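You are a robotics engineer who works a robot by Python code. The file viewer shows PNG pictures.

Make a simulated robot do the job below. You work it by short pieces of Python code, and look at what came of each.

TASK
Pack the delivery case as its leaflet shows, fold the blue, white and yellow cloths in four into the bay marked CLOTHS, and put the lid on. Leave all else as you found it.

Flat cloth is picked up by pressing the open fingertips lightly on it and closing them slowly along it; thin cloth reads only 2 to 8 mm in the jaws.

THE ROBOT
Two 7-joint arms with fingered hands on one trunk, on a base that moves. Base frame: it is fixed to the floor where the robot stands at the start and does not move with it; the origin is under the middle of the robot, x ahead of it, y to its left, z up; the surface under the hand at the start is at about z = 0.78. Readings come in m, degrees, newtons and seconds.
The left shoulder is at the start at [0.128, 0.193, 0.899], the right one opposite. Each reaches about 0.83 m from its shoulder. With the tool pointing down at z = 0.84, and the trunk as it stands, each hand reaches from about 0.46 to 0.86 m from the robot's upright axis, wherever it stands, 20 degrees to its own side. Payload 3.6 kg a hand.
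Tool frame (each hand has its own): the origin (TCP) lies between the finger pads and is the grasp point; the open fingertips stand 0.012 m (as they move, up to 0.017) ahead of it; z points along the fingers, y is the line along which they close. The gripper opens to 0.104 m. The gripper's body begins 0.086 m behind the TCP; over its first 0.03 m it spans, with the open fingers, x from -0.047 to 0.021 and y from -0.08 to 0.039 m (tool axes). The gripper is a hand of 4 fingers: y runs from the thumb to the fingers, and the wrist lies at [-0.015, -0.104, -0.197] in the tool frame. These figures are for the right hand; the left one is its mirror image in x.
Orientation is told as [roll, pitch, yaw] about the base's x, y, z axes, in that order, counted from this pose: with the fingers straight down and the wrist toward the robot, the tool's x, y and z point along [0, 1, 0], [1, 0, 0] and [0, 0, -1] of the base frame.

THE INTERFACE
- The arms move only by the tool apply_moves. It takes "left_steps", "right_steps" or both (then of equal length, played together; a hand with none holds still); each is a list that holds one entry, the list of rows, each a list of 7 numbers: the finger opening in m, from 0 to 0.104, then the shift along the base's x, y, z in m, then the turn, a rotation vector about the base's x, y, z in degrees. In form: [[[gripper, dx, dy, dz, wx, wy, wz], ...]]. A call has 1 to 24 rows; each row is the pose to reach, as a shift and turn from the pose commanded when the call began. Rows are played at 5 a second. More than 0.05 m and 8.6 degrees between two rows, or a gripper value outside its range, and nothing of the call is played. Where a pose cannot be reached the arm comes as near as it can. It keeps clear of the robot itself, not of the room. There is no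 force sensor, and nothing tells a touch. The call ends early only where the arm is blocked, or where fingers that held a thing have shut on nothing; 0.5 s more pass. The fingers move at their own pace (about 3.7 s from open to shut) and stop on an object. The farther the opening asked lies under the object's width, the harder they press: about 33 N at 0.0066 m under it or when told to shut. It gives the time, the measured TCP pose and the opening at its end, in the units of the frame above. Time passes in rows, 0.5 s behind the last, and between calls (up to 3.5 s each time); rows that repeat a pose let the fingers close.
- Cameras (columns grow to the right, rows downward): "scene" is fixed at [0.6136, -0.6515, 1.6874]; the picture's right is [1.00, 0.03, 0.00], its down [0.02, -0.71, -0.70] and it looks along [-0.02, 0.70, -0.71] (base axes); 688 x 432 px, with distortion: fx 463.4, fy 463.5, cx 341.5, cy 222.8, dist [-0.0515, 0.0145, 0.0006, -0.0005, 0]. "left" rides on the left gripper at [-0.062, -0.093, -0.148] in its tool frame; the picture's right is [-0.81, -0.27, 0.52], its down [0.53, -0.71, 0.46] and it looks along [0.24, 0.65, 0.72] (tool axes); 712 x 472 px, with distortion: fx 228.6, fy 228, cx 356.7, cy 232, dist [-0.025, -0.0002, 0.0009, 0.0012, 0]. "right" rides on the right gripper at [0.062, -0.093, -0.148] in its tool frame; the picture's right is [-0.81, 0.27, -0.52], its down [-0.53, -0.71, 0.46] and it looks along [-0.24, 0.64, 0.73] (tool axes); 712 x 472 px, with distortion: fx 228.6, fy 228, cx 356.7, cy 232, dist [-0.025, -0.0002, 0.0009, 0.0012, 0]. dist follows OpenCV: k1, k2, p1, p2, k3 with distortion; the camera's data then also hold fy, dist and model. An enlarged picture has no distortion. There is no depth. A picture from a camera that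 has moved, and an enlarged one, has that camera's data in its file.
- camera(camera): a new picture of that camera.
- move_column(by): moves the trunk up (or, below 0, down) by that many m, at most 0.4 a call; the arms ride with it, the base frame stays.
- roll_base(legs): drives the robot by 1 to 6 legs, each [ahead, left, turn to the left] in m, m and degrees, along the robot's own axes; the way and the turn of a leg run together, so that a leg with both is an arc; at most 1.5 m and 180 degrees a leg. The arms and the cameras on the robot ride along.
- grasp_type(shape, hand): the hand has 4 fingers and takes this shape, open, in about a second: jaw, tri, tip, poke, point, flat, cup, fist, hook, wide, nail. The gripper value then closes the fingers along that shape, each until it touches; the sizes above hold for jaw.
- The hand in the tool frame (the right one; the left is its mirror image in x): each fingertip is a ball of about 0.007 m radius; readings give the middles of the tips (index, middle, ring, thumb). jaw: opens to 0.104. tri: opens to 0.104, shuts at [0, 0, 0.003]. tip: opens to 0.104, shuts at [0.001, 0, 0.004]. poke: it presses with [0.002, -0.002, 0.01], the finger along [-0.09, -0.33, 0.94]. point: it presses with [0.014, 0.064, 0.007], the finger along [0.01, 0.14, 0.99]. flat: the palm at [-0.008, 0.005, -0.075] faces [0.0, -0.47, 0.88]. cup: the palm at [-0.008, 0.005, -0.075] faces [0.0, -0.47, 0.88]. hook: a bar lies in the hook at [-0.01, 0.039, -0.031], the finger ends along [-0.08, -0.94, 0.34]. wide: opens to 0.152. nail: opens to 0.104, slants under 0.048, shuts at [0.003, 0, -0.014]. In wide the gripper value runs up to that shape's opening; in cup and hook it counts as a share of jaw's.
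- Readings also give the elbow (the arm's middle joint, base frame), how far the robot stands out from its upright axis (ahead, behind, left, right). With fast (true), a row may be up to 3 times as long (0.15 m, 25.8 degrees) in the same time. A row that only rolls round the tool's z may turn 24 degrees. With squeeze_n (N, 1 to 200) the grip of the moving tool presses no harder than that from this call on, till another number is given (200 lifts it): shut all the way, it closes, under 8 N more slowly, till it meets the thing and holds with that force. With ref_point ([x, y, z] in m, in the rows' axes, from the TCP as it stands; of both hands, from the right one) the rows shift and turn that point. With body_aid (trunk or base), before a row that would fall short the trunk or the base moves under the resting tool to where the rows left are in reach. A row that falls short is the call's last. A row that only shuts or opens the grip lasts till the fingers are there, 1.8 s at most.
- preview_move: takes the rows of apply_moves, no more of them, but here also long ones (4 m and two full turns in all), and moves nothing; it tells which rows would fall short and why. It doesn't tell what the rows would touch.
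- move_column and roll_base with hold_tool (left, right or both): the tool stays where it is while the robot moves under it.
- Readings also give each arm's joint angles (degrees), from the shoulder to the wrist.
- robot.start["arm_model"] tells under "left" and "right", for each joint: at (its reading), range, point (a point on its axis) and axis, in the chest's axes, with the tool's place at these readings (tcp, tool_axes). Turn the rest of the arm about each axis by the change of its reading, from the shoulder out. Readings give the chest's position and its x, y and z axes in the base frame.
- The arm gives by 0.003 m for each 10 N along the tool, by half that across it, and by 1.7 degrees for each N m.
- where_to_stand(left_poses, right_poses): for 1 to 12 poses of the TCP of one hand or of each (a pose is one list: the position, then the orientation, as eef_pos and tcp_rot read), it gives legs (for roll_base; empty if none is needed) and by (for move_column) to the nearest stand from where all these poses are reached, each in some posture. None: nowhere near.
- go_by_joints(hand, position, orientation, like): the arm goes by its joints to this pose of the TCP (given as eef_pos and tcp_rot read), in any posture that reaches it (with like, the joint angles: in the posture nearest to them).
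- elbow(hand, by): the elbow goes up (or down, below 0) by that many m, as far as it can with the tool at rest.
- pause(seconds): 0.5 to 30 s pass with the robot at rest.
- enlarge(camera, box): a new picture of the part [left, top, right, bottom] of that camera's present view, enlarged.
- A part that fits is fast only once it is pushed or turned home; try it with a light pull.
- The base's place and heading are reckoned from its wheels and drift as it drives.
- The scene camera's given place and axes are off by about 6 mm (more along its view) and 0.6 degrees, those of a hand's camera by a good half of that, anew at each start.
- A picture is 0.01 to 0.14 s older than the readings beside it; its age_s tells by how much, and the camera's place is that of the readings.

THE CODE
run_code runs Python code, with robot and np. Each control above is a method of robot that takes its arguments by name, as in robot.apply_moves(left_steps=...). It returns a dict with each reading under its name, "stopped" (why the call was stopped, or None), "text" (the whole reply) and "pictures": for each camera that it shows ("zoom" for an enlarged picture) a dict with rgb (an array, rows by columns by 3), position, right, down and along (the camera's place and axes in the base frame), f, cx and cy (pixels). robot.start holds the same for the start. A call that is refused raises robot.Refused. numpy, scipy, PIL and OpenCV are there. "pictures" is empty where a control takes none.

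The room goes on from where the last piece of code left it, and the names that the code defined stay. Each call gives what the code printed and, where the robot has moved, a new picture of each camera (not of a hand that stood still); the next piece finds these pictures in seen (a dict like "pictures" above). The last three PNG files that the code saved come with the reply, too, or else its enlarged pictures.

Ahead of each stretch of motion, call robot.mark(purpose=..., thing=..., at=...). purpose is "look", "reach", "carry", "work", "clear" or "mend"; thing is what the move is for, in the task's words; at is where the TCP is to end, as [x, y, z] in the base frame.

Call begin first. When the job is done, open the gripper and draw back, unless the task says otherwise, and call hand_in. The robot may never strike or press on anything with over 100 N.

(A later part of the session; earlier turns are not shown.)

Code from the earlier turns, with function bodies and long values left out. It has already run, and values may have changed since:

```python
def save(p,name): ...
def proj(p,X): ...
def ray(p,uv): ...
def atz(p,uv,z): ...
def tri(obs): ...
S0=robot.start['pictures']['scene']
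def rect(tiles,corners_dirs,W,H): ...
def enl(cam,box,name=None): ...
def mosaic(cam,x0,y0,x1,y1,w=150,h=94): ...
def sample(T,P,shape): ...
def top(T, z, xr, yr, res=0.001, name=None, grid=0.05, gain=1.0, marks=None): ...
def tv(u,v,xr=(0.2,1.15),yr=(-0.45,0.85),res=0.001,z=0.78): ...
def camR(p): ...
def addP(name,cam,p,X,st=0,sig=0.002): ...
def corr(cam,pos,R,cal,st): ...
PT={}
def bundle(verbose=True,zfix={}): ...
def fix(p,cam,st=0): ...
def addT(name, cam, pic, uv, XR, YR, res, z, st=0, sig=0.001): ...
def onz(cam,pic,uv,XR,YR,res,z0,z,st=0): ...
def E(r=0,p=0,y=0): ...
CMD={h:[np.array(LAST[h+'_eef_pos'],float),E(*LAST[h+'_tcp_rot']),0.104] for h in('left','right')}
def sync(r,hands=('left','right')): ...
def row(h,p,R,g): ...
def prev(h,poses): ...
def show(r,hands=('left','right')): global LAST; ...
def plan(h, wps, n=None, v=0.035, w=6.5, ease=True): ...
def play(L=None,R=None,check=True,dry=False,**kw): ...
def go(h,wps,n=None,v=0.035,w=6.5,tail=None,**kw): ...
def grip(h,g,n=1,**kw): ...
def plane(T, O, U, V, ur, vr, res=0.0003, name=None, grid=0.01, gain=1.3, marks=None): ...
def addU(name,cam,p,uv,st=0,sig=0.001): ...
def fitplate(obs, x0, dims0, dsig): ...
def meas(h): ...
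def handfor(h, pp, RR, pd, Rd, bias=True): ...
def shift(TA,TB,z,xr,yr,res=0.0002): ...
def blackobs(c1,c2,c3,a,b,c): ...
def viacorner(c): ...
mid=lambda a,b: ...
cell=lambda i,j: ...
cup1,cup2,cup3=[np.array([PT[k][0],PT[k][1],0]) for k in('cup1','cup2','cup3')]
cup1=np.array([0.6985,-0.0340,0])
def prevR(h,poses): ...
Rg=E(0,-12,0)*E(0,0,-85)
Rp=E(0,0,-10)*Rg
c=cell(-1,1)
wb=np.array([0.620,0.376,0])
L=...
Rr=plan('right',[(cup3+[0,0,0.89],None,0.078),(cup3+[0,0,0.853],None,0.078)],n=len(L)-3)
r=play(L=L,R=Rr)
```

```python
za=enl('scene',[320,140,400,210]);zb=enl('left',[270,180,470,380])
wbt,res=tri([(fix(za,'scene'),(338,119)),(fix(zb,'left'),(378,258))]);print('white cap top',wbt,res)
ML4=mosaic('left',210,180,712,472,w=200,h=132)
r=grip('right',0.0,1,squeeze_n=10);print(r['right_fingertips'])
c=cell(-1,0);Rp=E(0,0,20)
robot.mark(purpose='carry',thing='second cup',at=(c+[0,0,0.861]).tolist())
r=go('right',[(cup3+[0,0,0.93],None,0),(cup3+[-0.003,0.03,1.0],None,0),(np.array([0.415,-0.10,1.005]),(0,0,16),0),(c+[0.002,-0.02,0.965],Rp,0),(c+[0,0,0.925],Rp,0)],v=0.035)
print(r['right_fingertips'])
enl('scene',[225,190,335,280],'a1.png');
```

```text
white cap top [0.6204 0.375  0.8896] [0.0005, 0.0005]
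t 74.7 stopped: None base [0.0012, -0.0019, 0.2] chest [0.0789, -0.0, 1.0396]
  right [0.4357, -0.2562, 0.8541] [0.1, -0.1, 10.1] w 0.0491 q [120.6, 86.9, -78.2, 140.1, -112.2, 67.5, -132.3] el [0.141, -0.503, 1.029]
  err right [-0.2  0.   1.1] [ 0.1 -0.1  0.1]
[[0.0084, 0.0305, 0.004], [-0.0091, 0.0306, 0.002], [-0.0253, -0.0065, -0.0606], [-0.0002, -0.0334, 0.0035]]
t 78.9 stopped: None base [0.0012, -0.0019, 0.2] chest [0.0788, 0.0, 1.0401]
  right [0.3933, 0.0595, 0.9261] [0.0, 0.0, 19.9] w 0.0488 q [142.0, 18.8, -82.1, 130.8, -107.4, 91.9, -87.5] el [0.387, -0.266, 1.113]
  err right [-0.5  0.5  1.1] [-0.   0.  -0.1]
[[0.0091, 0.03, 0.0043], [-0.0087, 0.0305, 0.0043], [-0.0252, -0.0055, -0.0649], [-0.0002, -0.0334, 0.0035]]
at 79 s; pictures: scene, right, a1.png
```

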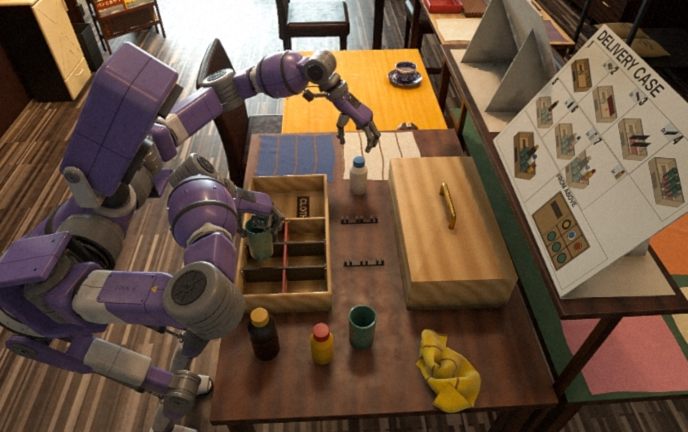

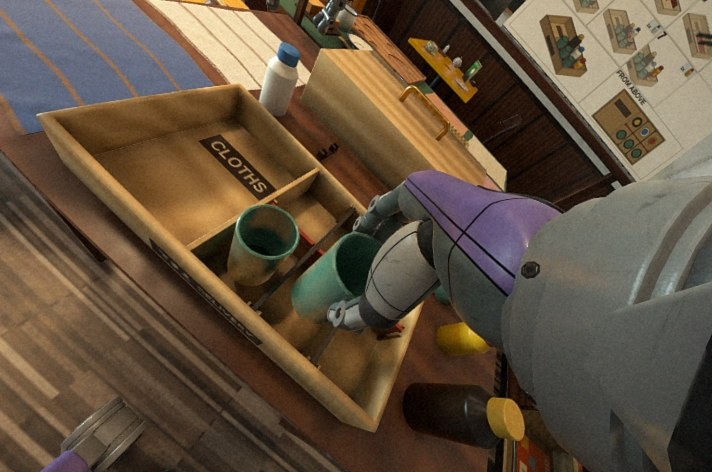

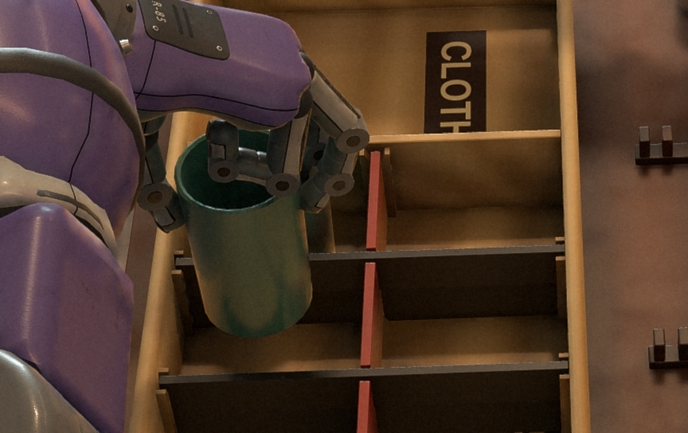

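```python
enl('right',[480,0,712,175],'a2.png')
r=go('right',[(c+[0,0,0.8605],Rp,0)],v=0.018)
robot.mark(purpose='clear',thing='second cup',at=(c+[0,0,0.93]).tolist())
r=grip('right',0.072,1)
robot.mark(purpose='reach',thing='third cup',at=(cup2+[0,0,0.853]).tolist())
r=go('right',[(c+[0,0,0.905],Rp,0.072),((c+cup2)/2+[0,0.01,0.94],(0,0,15),0.078),(cup2+[-0.005,0.004,0.905],(0,0,10),0.078)],v=0.035)
Z=mosaic('scene',340,290,400,360,w=115,h=72)
top(fix(Z,'scene'),0.8705,(0.56,0.70),(-0.2,-0.05),res=0.0003,name='t1.png',gain=1.3,grid=0.02,marks=[cup2]);
```

```text
t 80.4 stopped: None base [0.0013, -0.0019, 0.2] chest [0.0788, 0.0, 1.0401]
  right [0.3934, 0.0598, 0.8623] [0.0, 0.0, 19.9] w 0.0488 q [135.3, 18.2, -90.2, 133.8, -119.0, 90.0, -83.3] el [0.397, -0.263, 1.075]
  err right [-0.4  0.8  1.8] [ 0.   0.  -0.1]
t 82.0 stopped: None base [0.0012, -0.0019, 0.2] chest [0.0788, 0.0, 1.0401]
  right [0.3931, 0.0592, 0.8614] [0.0, 0.0, 19.8] w 0.0722 q [135.3, 18.3, -90.3, 133.8, -119.0, 90.0, -83.3] el [0.397, -0.263, 1.075]
  err right [-0.7  0.2  0.9] [ 0.   0.  -0.2]
t 85.3 stopped: None base [0.0012, -0.0019, 0.2] chest [0.0794, 0.0, 1.0373]
  right [0.6274, -0.1227, 0.9064] [0.3, 0.0, 10.4] w 0.0776 q [134.4, 41.6, -86.5, 97.3, -110.0, 72.0, -131.4] el [0.345, -0.378, 1.061]
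  err right [ 0.1 -0.2  1.4] [0.3 0.1 0.4]
at 85 s; pictures: scene, right, a2.png, t1.png
```

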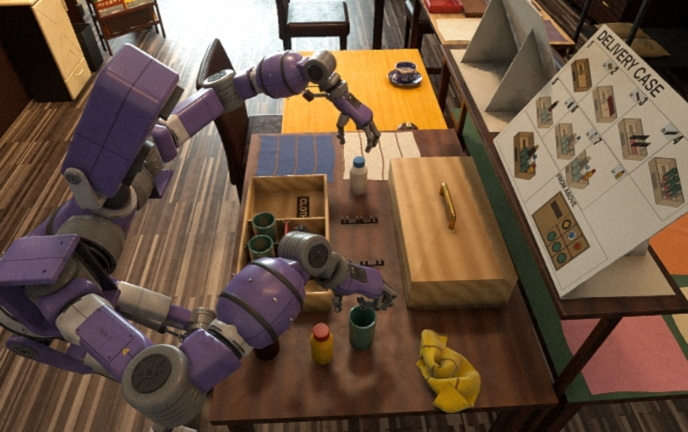

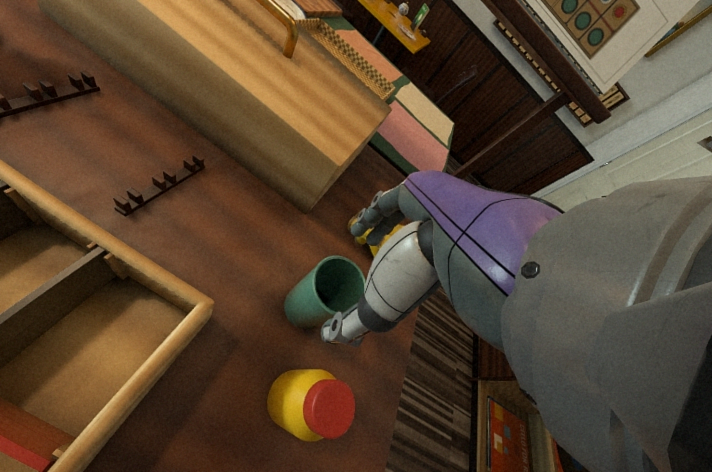

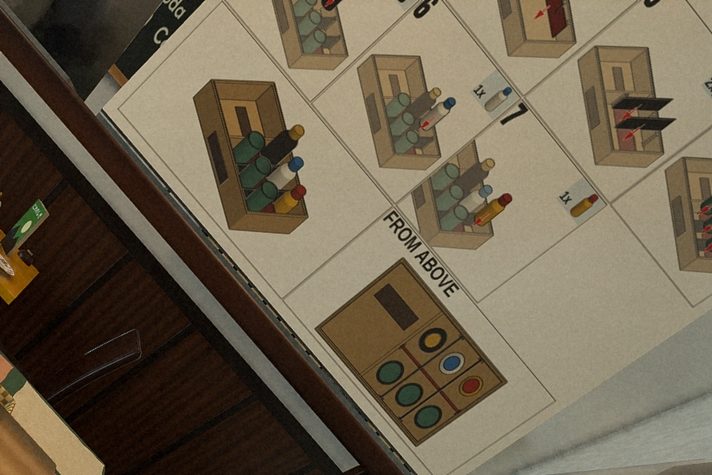

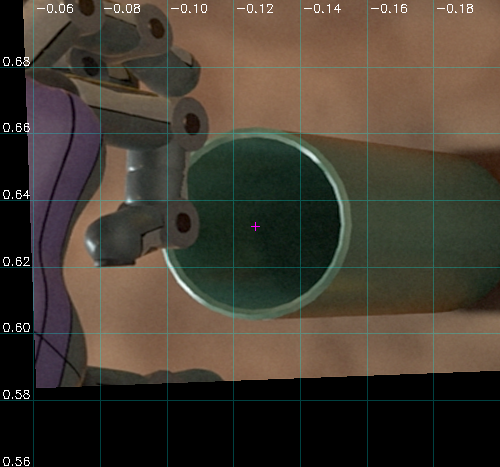

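```python
r=go('right',[(cup2+[0,0,0.88],(0,0,2),0.076),(cup2+[0,0,0.853],(0,0,2),0.076)],v=0.025)
r=grip('right',0.0,1,squeeze_n=10);print(r['right_fingertips'])
c=cell(-1,-1);Rp=E(0,0,15)
robot.mark(purpose='carry',thing='third cup',at=(c+[0,0,0.861]).tolist())
r=go('right',[(cup2+[-0.002,0.006,0.90],None,0),(np.array([0.575,-0.075,0.95]),(0,0,6),0),(c+[0.03,-0.008,0.947],Rp,0),(c+[0,0,0.925],Rp,0)],v=0.035)
enl('scene',[225,210,335,300],'a1.png');
```

```text
t 86.7 stopped: None base [0.0012, -0.0019, 0.2] chest [0.0794, 0.0, 1.0373]
  right [0.6316, -0.1263, 0.8543] [0.0, -0.1, 2.0] w 0.0764 q [129.8, 40.7, -89.7, 98.7, -118.9, 72.1, -119.3] el [0.351, -0.374, 1.04]
  err right [-0.7  0.2  1.3] [ 0.  -0.1  0. ]
t 88.6 stopped: None base [0.0012, -0.0019, 0.2] chest [0.0795, 0.0, 1.0373]
  right [0.6316, -0.1263, 0.8542] [0.0, 0.0, 2.0] w 0.0488 q [129.8, 40.7, -89.7, 98.7, -118.9, 72.0, -119.4] el [0.351, -0.374, 1.04]
  err right [-0.7  0.2  1.2] [-0.  0.  0.]
[[0.0087, 0.0311, 0.0052], [-0.0088, 0.0329, 0.004], [-0.0256, -0.0062, -0.0597], [-0.0003, -0.0328, 0.0037]]
t 91.6 stopped: None base [0.0012, -0.0019, 0.2] chest [0.079, 0.0, 1.0393]
  right [0.4, -0.0191, 0.9262] [0.0, -0.1, 14.9] w 0.048 q [142.1, 34.2, -81.2, 139.4, -105.4, 92.0, -89.6] el [0.358, -0.344, 1.105]
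  err right [-0.5  0.3  1.2] [ 0.  -0.1 -0.1]
at 92 s; pictures: scene, right, a1.png
```

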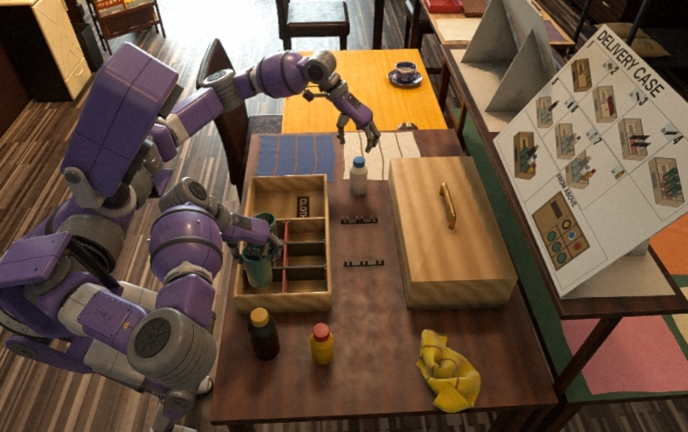

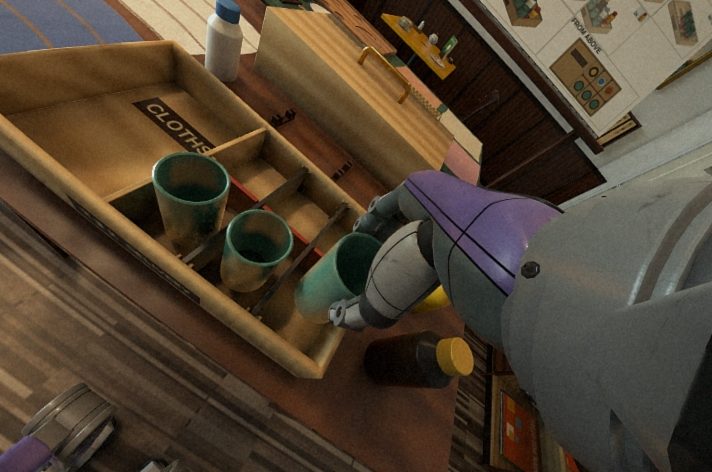

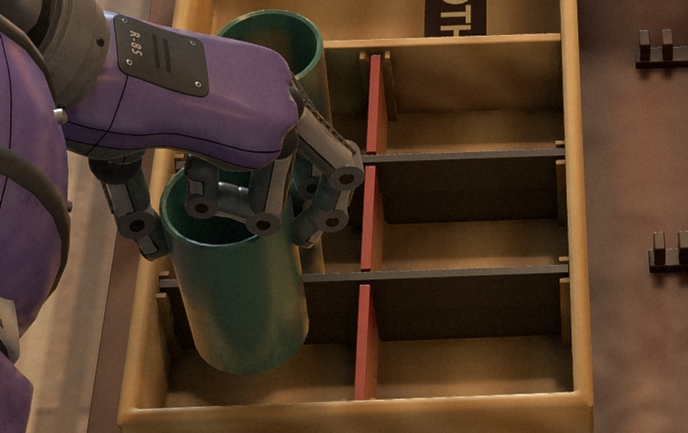

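```python
r=go('right',[(c+[0,0,0.8605],Rp,0)],v=0.018)
robot.mark(purpose='clear',thing='third cup',at=(c+[0,0,0.93]).tolist())
r=grip('right',0.072,1)
db=np.array([PT['dcap'][0],PT['dcap'][1],0])
robot.mark(purpose='reach',thing='dark bottle',at=(db+[0,0,0.904]).tolist())
r=go('right',[(c+[0,0,0.905],Rp,0.072),((c+db)/2+[0,0.01,0.95],(0,0,12),0.058),(db+[0,0.002,0.943],(0,0,10),0.058)],v=0.03)
Z=mosaic('scene',225,290,300,360,w=115,h=72);Z2=enl('right',[260,200,420,360])
top(fix(Z,'scene'),0.9125,(0.36,0.50),(-0.23,-0.08),res=0.0003,name='t1.png',gain=1.3,grid=0.02,marks=[db]);
top(fix(Z2,'right'),0.9125,(0.36,0.50),(-0.23,-0.08),res=0.0003,name='t2.png',gain=1.3,grid=0.02,marks=[db]);
```

```text
t 93.2 stopped: None base [0.0013, -0.0019, 0.2] chest [0.079, 0.0, 1.0393]
  right [0.4004, -0.0191, 0.8623] [0.1, 0.0, 14.9] w 0.048 q [134.2, 34.0, -89.0, 142.6, -118.9, 90.7, -86.0] el [0.367, -0.343, 1.065]
  err right [-0.1  0.3  1.8] [ 0.1  0.  -0.1]
t 94.8 stopped: None base [0.0012, -0.0019, 0.2] chest [0.0789, 0.0, 1.0393]
  right [0.4, -0.0191, 0.8621] [0.0, 0.0, 15.0] w 0.0722 q [134.2, 34.0, -89.0, 142.7, -118.9, 90.7, -85.9] el [0.368, -0.343, 1.065]
  err right [-0.5  0.3  1.6] [ 0. -0.  0.]
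t 97.1 stopped: None base [0.0012, -0.0019, 0.2] chest [0.0786, -0.0, 1.0407]
  right [0.4274, -0.1556, 0.9441] [0.0, -0.2, 10.1] w 0.0577 q [140.5, 63.9, -77.1, 140.7, -100.5, 86.9, -112.7] el [0.251, -0.46, 1.075]
  err right [-0.2  0.4  1.1] [ 0.  -0.2  0.1]
at 97 s; pictures: scene, right, t1.png, t2.png
```

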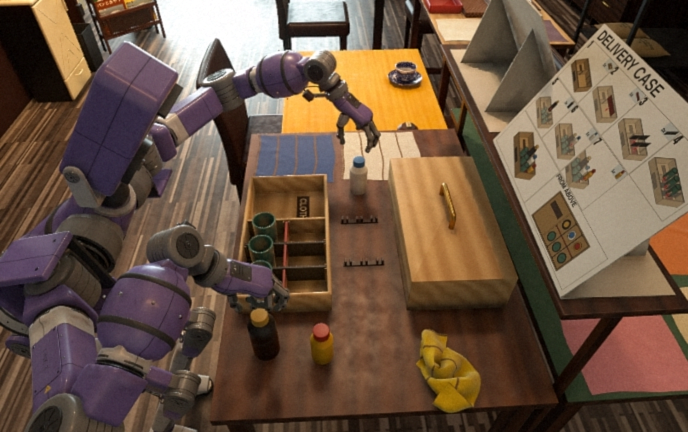

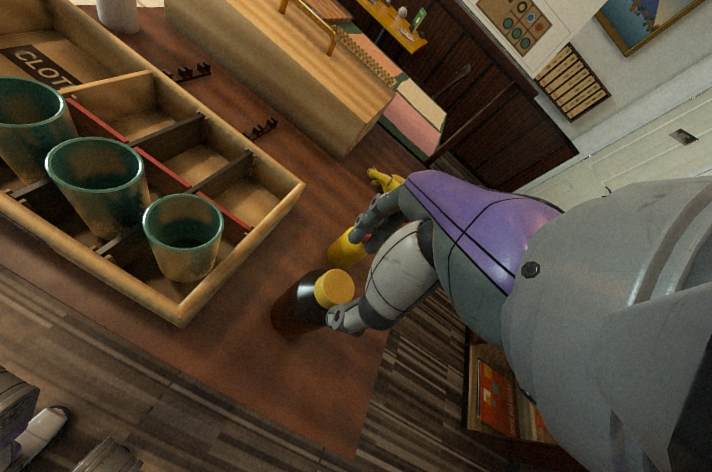

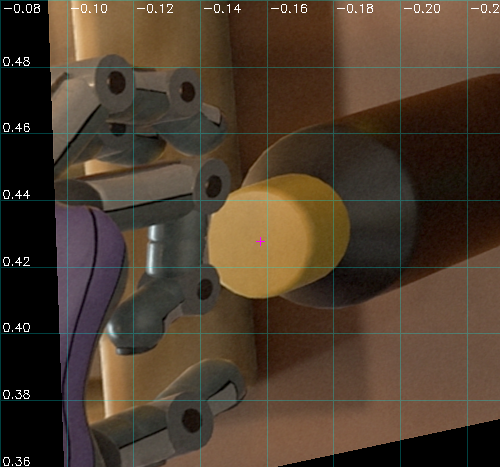

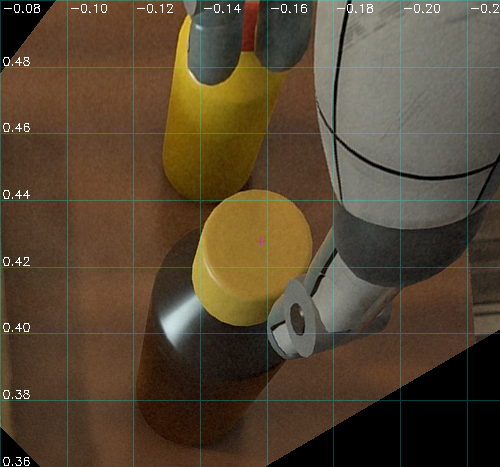

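```python
db=np.array([0.4272,-0.1572,0])
r=go('right',[(db+[0,0,0.904],None,0.052)],v=0.025)
r=grip('right',0.0,1,squeeze_n=18);print(r['right_fingertips'])
c=cell(1,1);Rp=E(0,0,25)
robot.mark(purpose='carry',thing='dark bottle',at=(c+[0,0,0.912]).tolist())
r=go('right',[(db+[0.004,0.004,0.955],None,0),(np.array([0.475,-0.09,0.995]),(0,0,13),0),(np.array([0.497,0.04,0.995]),(0,0,20),0),(c+[0,0,0.976],Rp,0)],v=0.033)
print(r['right_fingertips'])
enl('scene',[240,170,350,260],'a1.png');
```

```text
t 98.1 stopped: None base [0.0012, -0.0019, 0.2] chest [0.0787, -0.0, 1.0407]
  right [0.4268, -0.1569, 0.9047] [0.0, -0.1, 10.1] w 0.0515 q [134.8, 65.6, -80.0, 143.8, -108.3, 83.9, -110.9] el [0.248, -0.465, 1.0559]
  err right [-0.4  0.3  0.7] [ 0.  -0.1  0.1]
t 99.8 stopped: None base [0.0012, -0.0019, 0.2] chest [0.0786, -0.0001, 1.0407]
  right [0.4269, -0.1572, 0.9051] [0.0, -0.1, 10.1] w 0.0238 q [134.8, 65.6, -80.0, 143.8, -108.3, 83.9, -111.0] el [0.247, -0.465, 1.056]
  err right [-0.3  0.   1.1] [ 0.  -0.1  0.1]
[[0.0087, 0.0171, 0.0037], [-0.0085, 0.0192, 0.0043], [-0.0248, -0.0073, -0.0596], [-0.0013, -0.0226, 0.0025]]
t 103.3 stopped: None base [0.0012, -0.0019, 0.2] chest [0.0791, 0.0001, 1.0392]
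  right [0.4891, 0.1464, 0.9767] [0.0, -0.2, 25.2] w 0.023 q [144.0, 6.2, -81.4, 97.5, -105.7, 83.7, -111.6] el [0.392, -0.197, 1.126]
  err right [-0.3  0.3  0.7] [ 0.1 -0.2  0.2]
[[0.0093, 0.0179, 0.0044], [-0.0085, 0.0192, 0.0043], [-0.0247, -0.0042, -0.0658], [-0.0013, -0.0226, 0.0025]]
at 103 s; pictures: scene, right, a1.png
```

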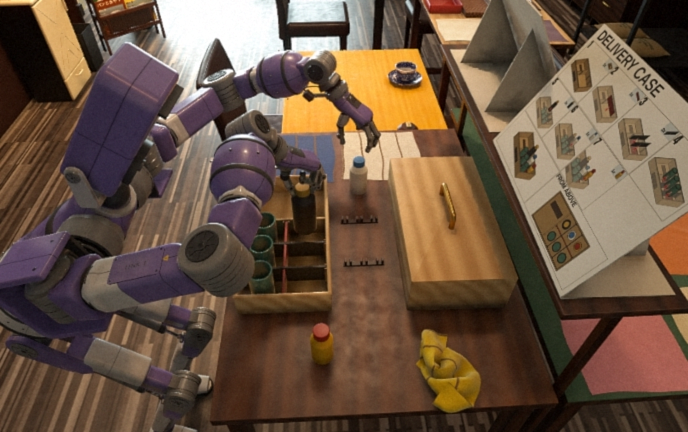

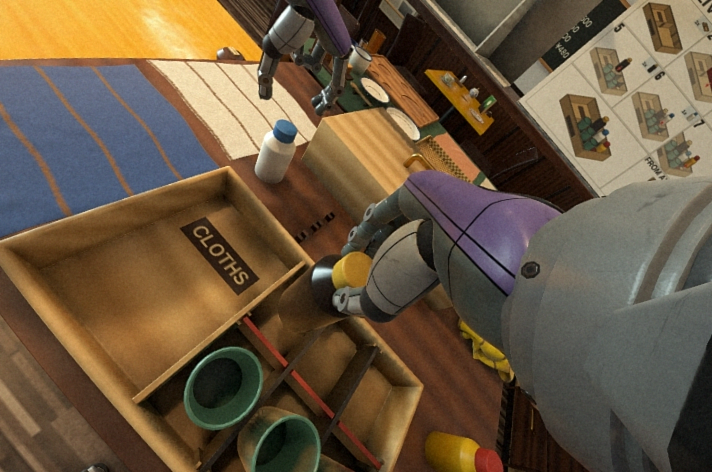

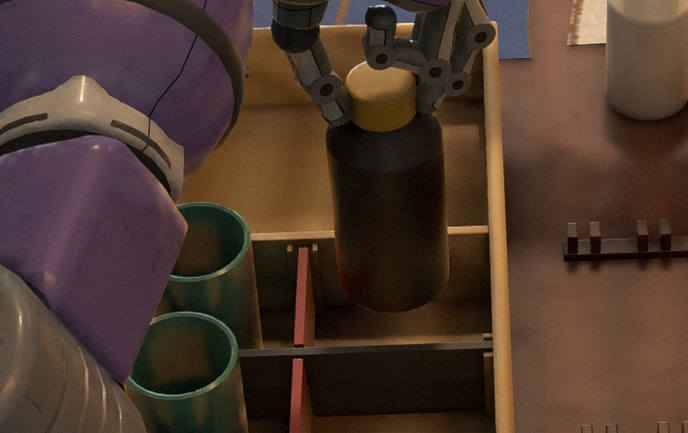

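```python
z=fix(enl('scene',[240,170,350,260]),'scene')
ft=atz(z,(394,311),0.8505)[0]+[0,0.026,0];print(ft,c)
assert np.linalg.norm((ft-c)[:2])<0.007
r=go('right',[(c+[0,0,0.9115],Rp,0)],v=0.018)
robot.mark(purpose='clear',thing='dark bottle',at=(c+[0,0,0.96]).tolist())
r=grip('right',0.05,1)
yb=np.array([PT['ycap'][0],PT['ycap'][1],0]);wb=np.array([0.6204,0.375,0])
robot.mark(purpose='reach',thing='white bottle',at=(wb+[0,0,0.881]).tolist())
Rr=plan('right',[(c+[0,-0.002,0.95],Rp,0.05),((c+yb)/2+[0,0,0.96],(0,0,15),0.055),(yb+[0,0.004,0.915],(0,0,5),0.055)],v=0.035)
L=plan('left',[(wb+[0,0,0.915],None,0.052),(wb+[0,0,0.881],None,0.052)],n=len(Rr)-4)
r=play(L=L,R=Rr)
Z=mosaic('scene',290,305,350,375,w=115,h=72)
top(fix(Z,'scene'),0.879,(0.48,0.62),(-0.24,-0.09),res=0.0003,name='t1.png',gain=1.3,grid=0.02,marks=[yb]);
```

```text
[0.49080809 0.14482004 0.8505    ] [0.4894178  0.14613233 0.        ]
t 104.9 stopped: None base [0.0012, -0.0019, 0.2] chest [0.0791, -0.0, 1.0392]
  right [0.4895, 0.1468, 0.9133] [0.0, -0.2, 25.2] w 0.023 q [138.4, 6.8, -86.7, 102.0, -112.9, 80.0, -106.9] el [0.401, -0.201, 1.094]
  err right [0.1 0.7 1.8] [ 0.1 -0.2  0.2]
t 106.5 stopped: None base [0.0012, -0.0019, 0.2] chest [0.079, -0.0, 1.0392]
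  right [0.4893, 0.1466, 0.9124] [0.0, -0.2, 25.2] w 0.0499 q [138.3, 6.8, -86.8, 102.1, -112.9, 80.0, -106.8] el [0.401, -0.201, 1.093]
  err right [-0.1  0.5  0.9] [ 0.1 -0.2  0.2]
t 109.8 stopped: None base [0.0012, -0.0019, 0.2] chest [0.0784, 0.0001, 1.0415]
  left [0.6202, 0.3752, 0.8822] [0.2, 0.1, -19.9] w 0.0515 q [122.3, 66.3, -74.9, 81.4, 90.0, -64.2, -5.9] el [0.246, 0.467, 1.026]
  right [0.5488, -0.1626, 0.9159] [0.1, -0.1, 5.2] w 0.0534 q [135.6, 54.6, -85.0, 117.6, -111.0, 79.0, -120.4] el [0.296, -0.43, 1.065]
  err left [-0.2  0.2  1.2] [0.2 0.  0.1]
  err right [-0.7  0.1  0.9] [ 0.1 -0.1  0.2]
at 110 s; pictures: scene, right, left, t1.png
```

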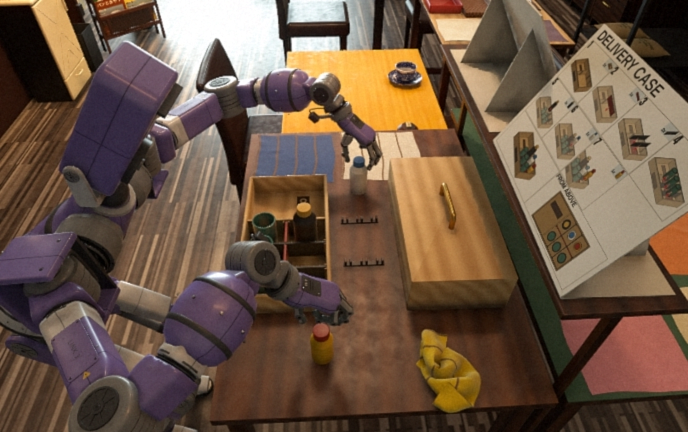

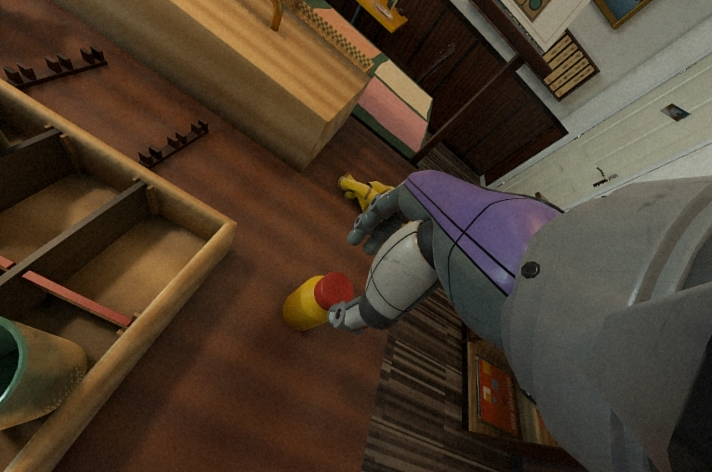

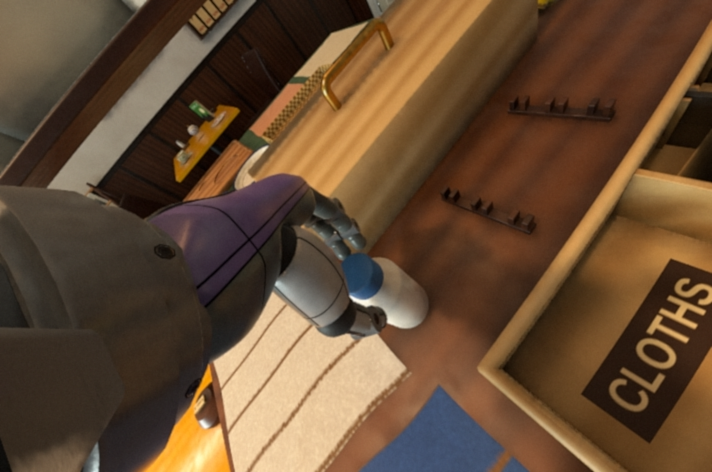

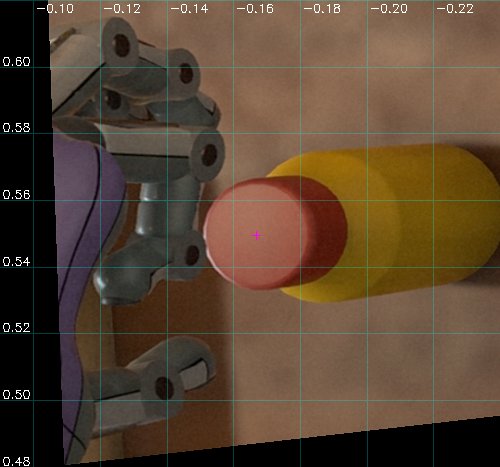

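```python
r=grip('left',0.0,1,squeeze_n=18);print(r['left_fingertips'])
c=cell(1,0);Rp=E(0,0,-15)
robot.mark(purpose='carry',thing='white bottle',at=(c+[0,0,0.889]).tolist())
L=plan('left',[(wb+[0,-0.005,0.925],None,0),(np.array([0.605,0.26,0.967]),None,0),(np.array([0.575,0.115,0.97]),(0,0,-17),0),(c+[0.018,0.0,0.968],Rp,0),(c+[0,0,0.953],Rp,0)],v=0.035)
Rr=plan('right',[(yb+[0,0,0.895],None,0.052),(yb+[0,0,0.8705],None,0.052)],n=7)
r=play(L=L,R=Rr)
print(r['left_fingertips'])
z=fix(enl('scene',[240,190,350,280],'a1.png'),'scene');enl('left',[280,200,480,400],'a2.png');
```

```text
t 111.5 stopped: None base [0.0013, -0.0019, 0.2] chest [0.0785, 0.0, 1.0415]
  left [0.6203, 0.3751, 0.8819] [0.2, 0.1, -19.9] w 0.0238 q [122.3, 66.3, -74.9, 81.4, 90.0, -64.2, -5.8] el [0.246, 0.467, 1.026]
  err left [-0.1  0.1  0.9] [0.2 0.  0.1]
[[-0.0094, 0.0188, 0.004], [0.0079, 0.0193, 0.0043], [0.0245, -0.0071, -0.0609], [-0.0003, -0.0214, 0.003]]
t 115.3 stopped: None base [0.0012, -0.0019, 0.2] chest [0.0786, 0.0, 1.0413]
  left [0.496, 0.0679, 0.9539] [0.0, 0.1, -15.2] w 0.0226 q [137.7, 42.8, -77.9, 122.9, 74.2, -86.5, 65.1] el [0.337, 0.384, 1.084]
  right [0.5492, -0.1665, 0.872] [0.1, -0.1, 5.1] w 0.0523 q [132.0, 56.0, -89.0, 119.3, -116.7, 74.4, -118.1] el [0.292, -0.435, 1.049]
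  err left [-0.1  0.2  0.9] [ 0.   0.1 -0.2]
  err right [-0.3  0.2  1.5] [ 0.1 -0.1  0.1]
[[-0.0089, 0.0195, 0.0045], [0.009, 0.0191, 0.0041], [0.0255, -0.0052, -0.065], [-0.0003, -0.0214, 0.003]]
at 115 s; pictures: scene, right, left, a1.png, a2.png
```

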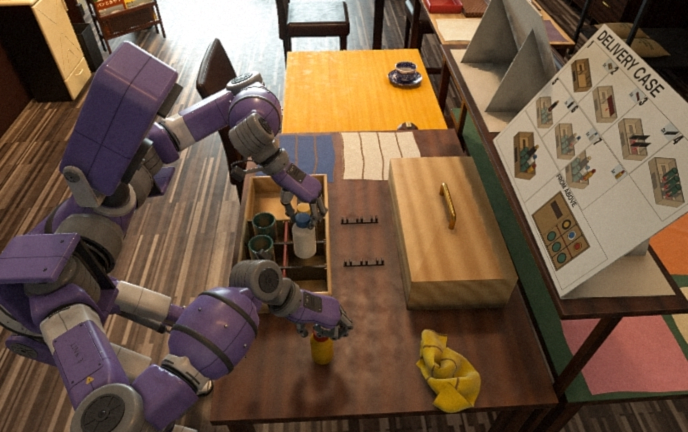

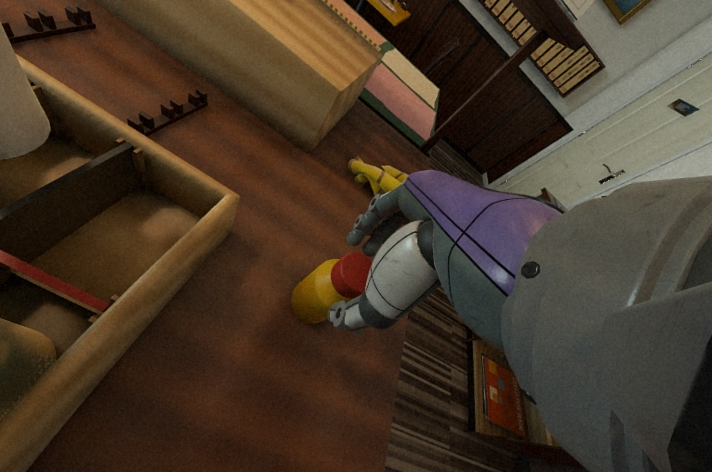

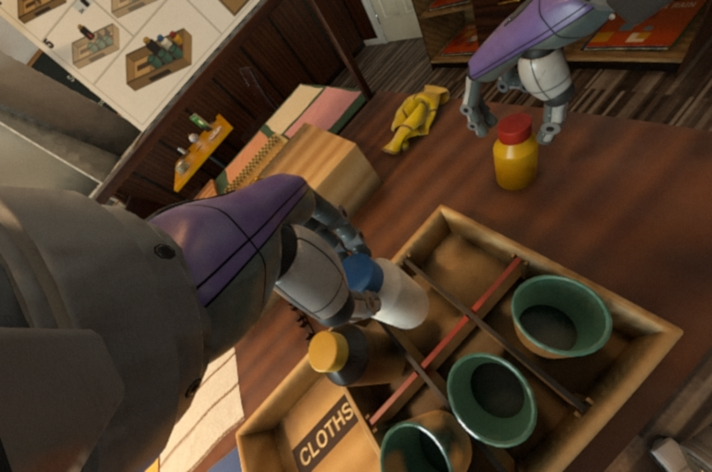

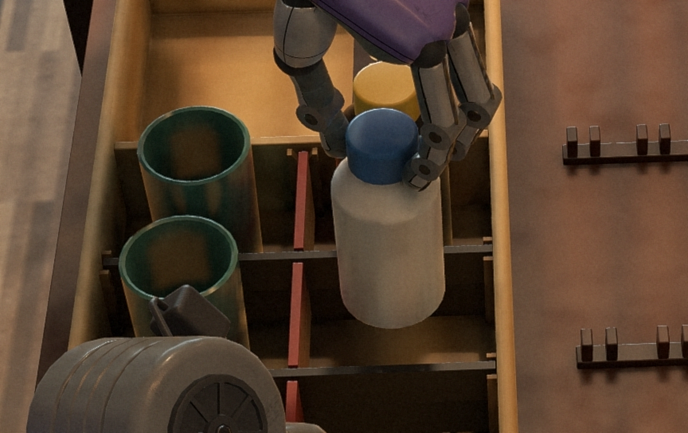

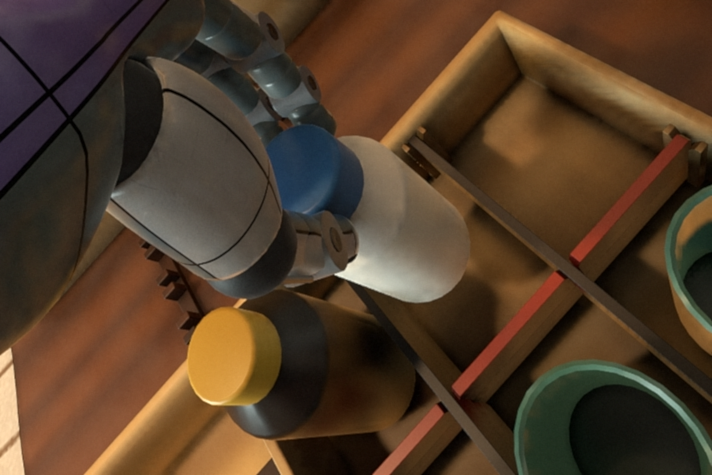

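```python
ft=atz(z,(392,328),0.8505)[0]+[0,0.025,0];print(ft,c)
assert np.linalg.norm((ft-c)[:2])<0.007
r=go('left',[(c+[0,0,0.8885],Rp,0)],v=0.018)
robot.mark(purpose='clear',thing='white bottle',at=(c+[0,0,0.96]).tolist())
r=play(L=[(CMD['left'][0],Rp,0.05)],R=[(CMD['right'][0],CMD['right'][1],0.0)],check=False,squeeze_n=18);print(r['right_fingertips'])
L=plan('left',[(c+[0,0,0.94],Rp,0.05),(np.array([0.505,0.16,0.985]),None,0.05),(np.array([0.53,0.40,0.99]),(0,0,0),0.05)],v=0.04)
c=cell(1,-1);Rp=E(0,0,8)
robot.mark(purpose='carry',thing='yellow bottle',at=(c+[0,0,0.878]).tolist())
Rr=plan('right',[(yb+[0,0.003,0.915],None,0),(np.array([0.535,-0.11,0.956]),None,0),(c+[0.005,-0.02,0.957],Rp,0),(c+[0,0,0.9425],Rp,0)],v=0.03,n=len(L))
r=play(L=L,R=Rr)
z=fix(enl('scene',[240,210,350,300],'a1.png'),'scene');
```

```text
[0.49679926 0.06779139 0.8505    ] [0.49607168 0.06771412 0.        ]
t 116.9 stopped: None base [0.0012, -0.0019, 0.2] chest [0.0787, -0.0, 1.04]
  left [0.4955, 0.0672, 0.8903] [0.0, 0.1, -15.2] w 0.0226 q [131.7, 44.3, -83.5, 126.9, 64.9, -81.9, 68.8] el [0.337, 0.39, 1.054]
  err left [-0.6 -0.5  1.8] [ 0.   0.1 -0.2]
t 118.8 stopped: None base [0.0012, -0.0019, 0.2] chest [0.0788, -0.0, 1.04]
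  left [0.4954, 0.0674, 0.8895] [0.1, 0.1, -15.2] w 0.0495 q [131.6, 44.3, -83.5, 126.9, 64.8, -81.9, 68.8] el [0.337, 0.39, 1.053]
  right [0.549, -0.1665, 0.8719] [0.1, 0.0, 5.1] w 0.0254 q [132.2, 56.1, -88.9, 119.4, -116.5, 74.5, -118.1] el [0.292, -0.435, 1.048]
  err left [-0.7 -0.3  1. ] [ 0.1  0.1 -0.2]
  err right [-0.5  0.2  1.4] [0.1 0.  0.1]
[[0.0088, 0.0177, 0.0038], [-0.0092, 0.0197, 0.0039], [-0.0251, -0.0074, -0.061], [0.0003, -0.0233, 0.0025]]
t 121.9 stopped: None base [0.0012, -0.0019, 0.2] chest [0.0788, -0.0, 1.0398]
  left [0.5297, 0.4007, 0.9916] [-0.3, -0.2, 0.1] w 0.0495 q [135.2, 78.5, -70.0, 100.3, 83.3, -83.1, 21.5] el [0.182, 0.493, 1.051]
  right [0.5022, -0.0104, 0.9436] [0.3, -0.2, 8.2] w 0.0246 q [141.3, 30.6, -84.1, 118.1, -108.9, 88.8, -100.5] el [0.368, -0.326, 1.104]
  err left [-0.3  0.7  1.6] [-0.3 -0.2  0.1]
  err right [-0.5  0.3  1.1] [ 0.3 -0.2  0.2]
at 122 s; pictures: scene, right, left, a1.png
```

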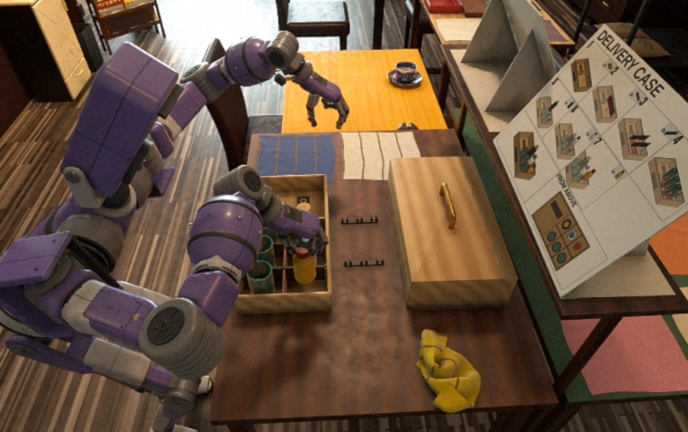

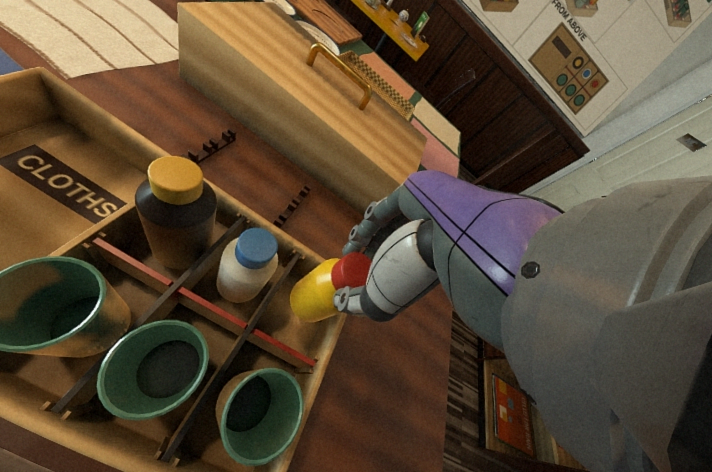

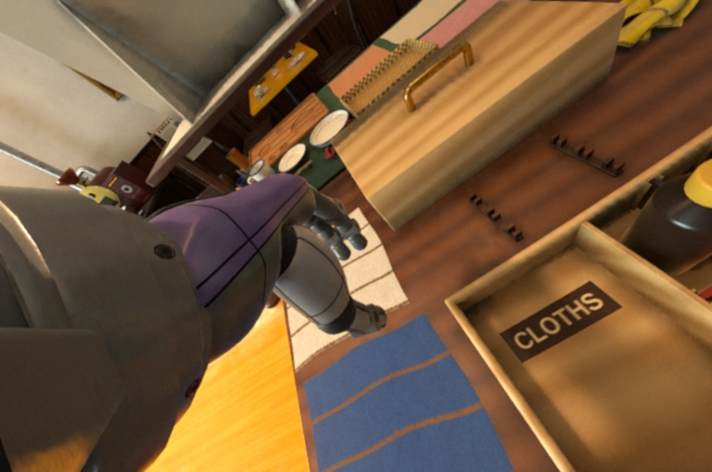

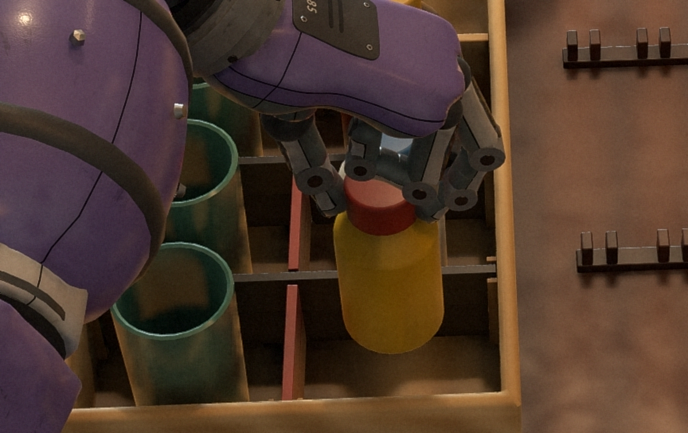

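```python
ft=atz(z,(392,353),0.8505)[0]+[0,0.0225,0];print(ft,c)
assert np.linalg.norm((ft-c)[:2])<0.008
r=go('right',[(c+[0,0,0.878],Rp,0)],v=0.018)
robot.mark(purpose='clear',thing='yellow bottle',at=(c+[0,0,0.99]).tolist())
r=grip('right',0.05,1)
r=go('right',[(c+[0,0,0.93],Rp,0.05),(c+[0.02,-0.03,1.0],(0,0,0),0.05)],v=0.035)
MS5=mosaic('scene',200,110,480,215)
ML5=mosaic('left',230,170,712,472,w=160,h=106)
XR3=(0.22,1.0);YR3=(0.15,0.80)
top(fix(MS5,'scene'),0.78,XR3,YR3,res=0.0007,name='t1.png',gain=1.2)
top(fix(ML5,'left'),0.78,XR3,YR3,res=0.0007,name='t2.png',gain=1.2)
enl('scene',[150,20,330,220],'a1.png');
```

```text
[ 0.50341544 -0.00859559  0.8505    ] [ 0.50272556 -0.01070409  0.        ]
t 123.4 stopped: None base [0.0012, -0.0019, 0.2] chest [0.0787, 0.0001, 1.0404]
  right [0.5026, -0.0099, 0.8802] [0.3, -0.2, 8.2] w 0.0246 q [135.5, 31.2, -90.1, 121.5, -117.9, 84.8, -96.1] el [0.373, -0.329, 1.073]
  err right [-0.1  0.8  2.2] [ 0.3 -0.2  0.2]
t 125.0 stopped: None base [0.0012, -0.0019, 0.2] chest [0.0787, -0.0, 1.0403]
  right [0.5025, -0.0101, 0.8792] [0.3, -0.2, 8.2] w 0.0503 q [135.4, 31.2, -90.2, 121.5, -118.0, 84.8, -96.0] el [0.373, -0.329, 1.072]
  err right [-0.2  0.6  1.2] [ 0.3 -0.2  0.2]
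t 126.6 stopped: None base [0.0012, -0.0019, 0.2] chest [0.0787, -0.0, 1.0403]
  right [0.5227, -0.0406, 1.0014] [0.1, 0.0, 0.3] w 0.0507 q [146.7, 31.5, -81.2, 110.6, -103.3, 94.6, -102.8] el [0.357, -0.331, 1.13]
  err right [-0.   0.1  1.4] [0.1 0.  0.3]
at 127 s; pictures: scene, right, t1.png, t2.png, a1.png
```

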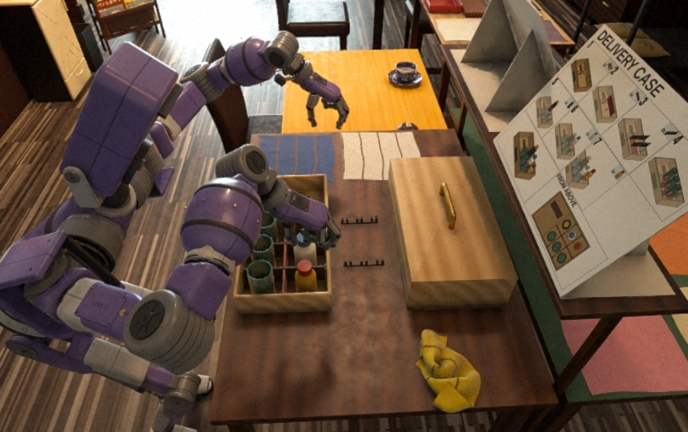

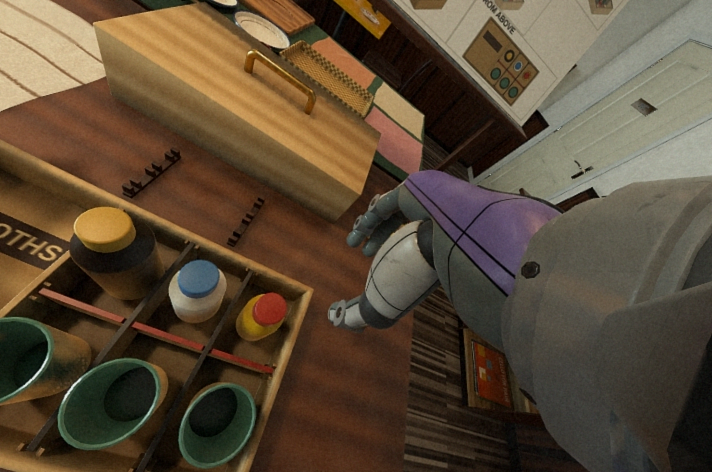

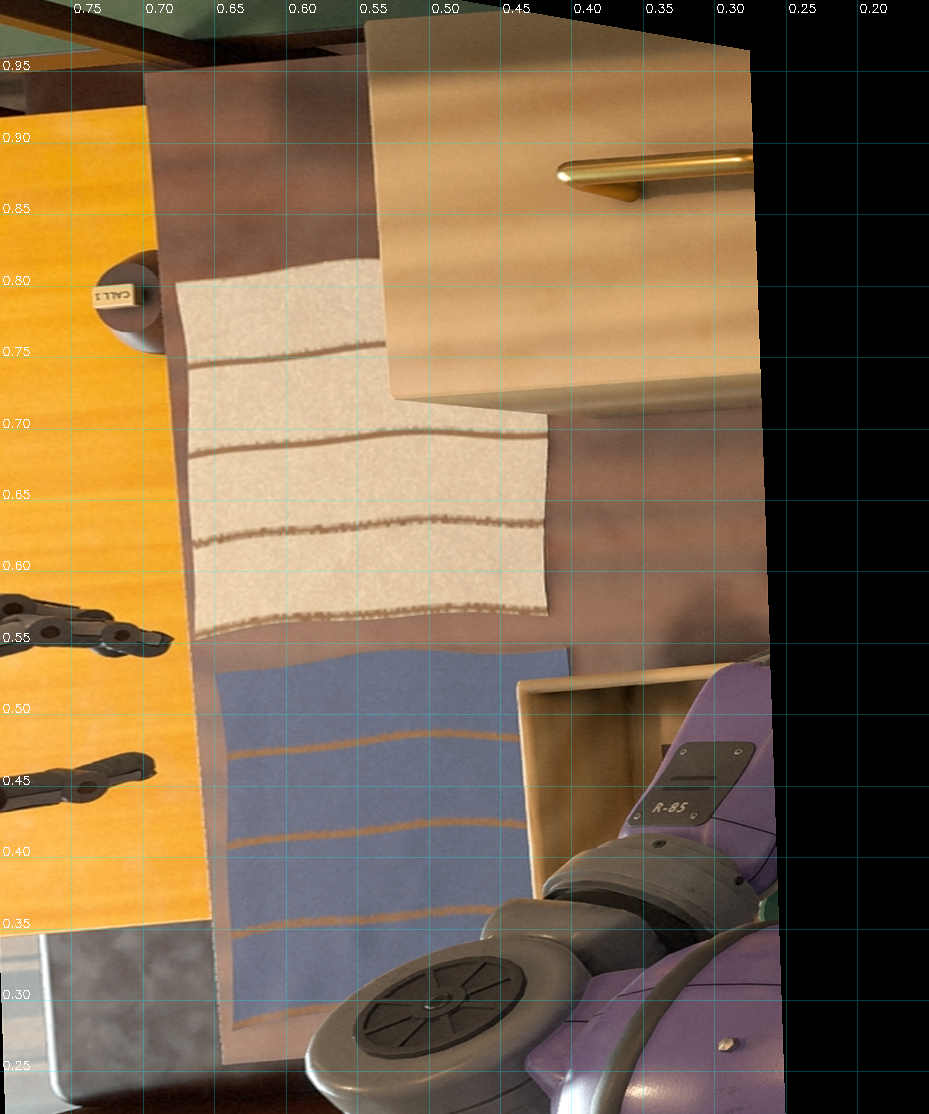

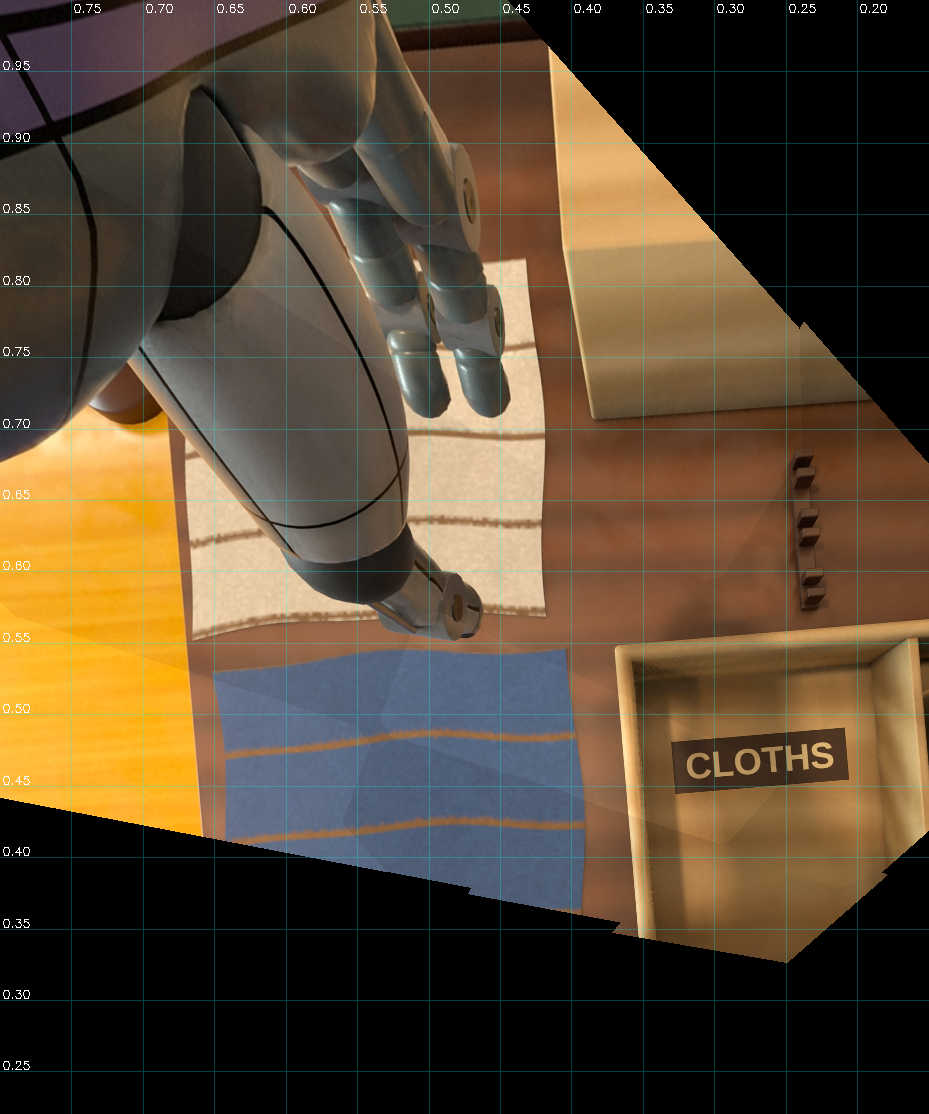

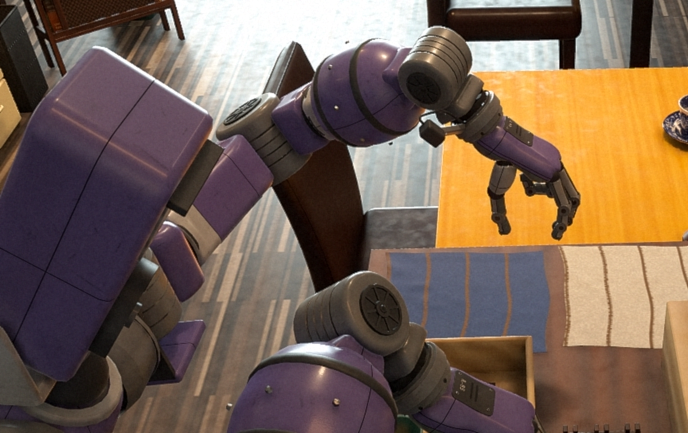

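```python
Zc=fix(enl('scene',[170,25,330,200],'a1.png'),'scene');S=fix(S0,'scene')
for z in(0.42,0.47): print('seat far edge',atz(S,(262,115),z))
for z in(0.8,0.9,1.0,1.1): print(z,atz(S,[(218,39),(196,82)],z).round(2))
print('foot',atz(S,[(208,385),(185,385)],0.02).round(2))
r=robot.where_to_stand(left_poses=[[.51,.63,.787,0,0,0],[.51,.63,1.06,0,0,0],[.58,.645,.787,0,0,0],[.42,.63,.9,0,0,0],[.48,.62,.79,0,0,-90],[.38,.27,.82,0,0,0],[.49,.27,.93,0,0,0],[.38,.27,1.08,0,0,0]],right_poses=[[.52,.425,.787,0,0,0],[.52,.425,1.06,0,0,0],[.59,.44,.787,0,0,0],[.42,.425,.9,0,0,0]]);print(r['text'])
```

```text
seat far edge [[0.13954763 1.32364936 0.42      ]]
seat far edge [[0.15802238 1.24569282 0.47      ]]
0.8 [[-0.02  1.35  0.8 ]
 [-0.01  0.96  0.8 ]]
0.9 [[0.05 1.12 0.9 ]
 [0.06 0.78 0.9 ]]
1.0 [[0.12 0.9  1.  ]
 [0.13 0.6  1.  ]]
1.1 [[0.19 0.67 1.1 ]
 [0.2  0.41 1.1 ]]
foot [[ 0.07  0.1   0.02]
 [-0.01  0.1   0.02]]
legs: [[0.0, 0.3, 0.0], [0.0, 0.0, 15.0]]
by: 0.1
at 127 s; pictures: scene, a1.png
```

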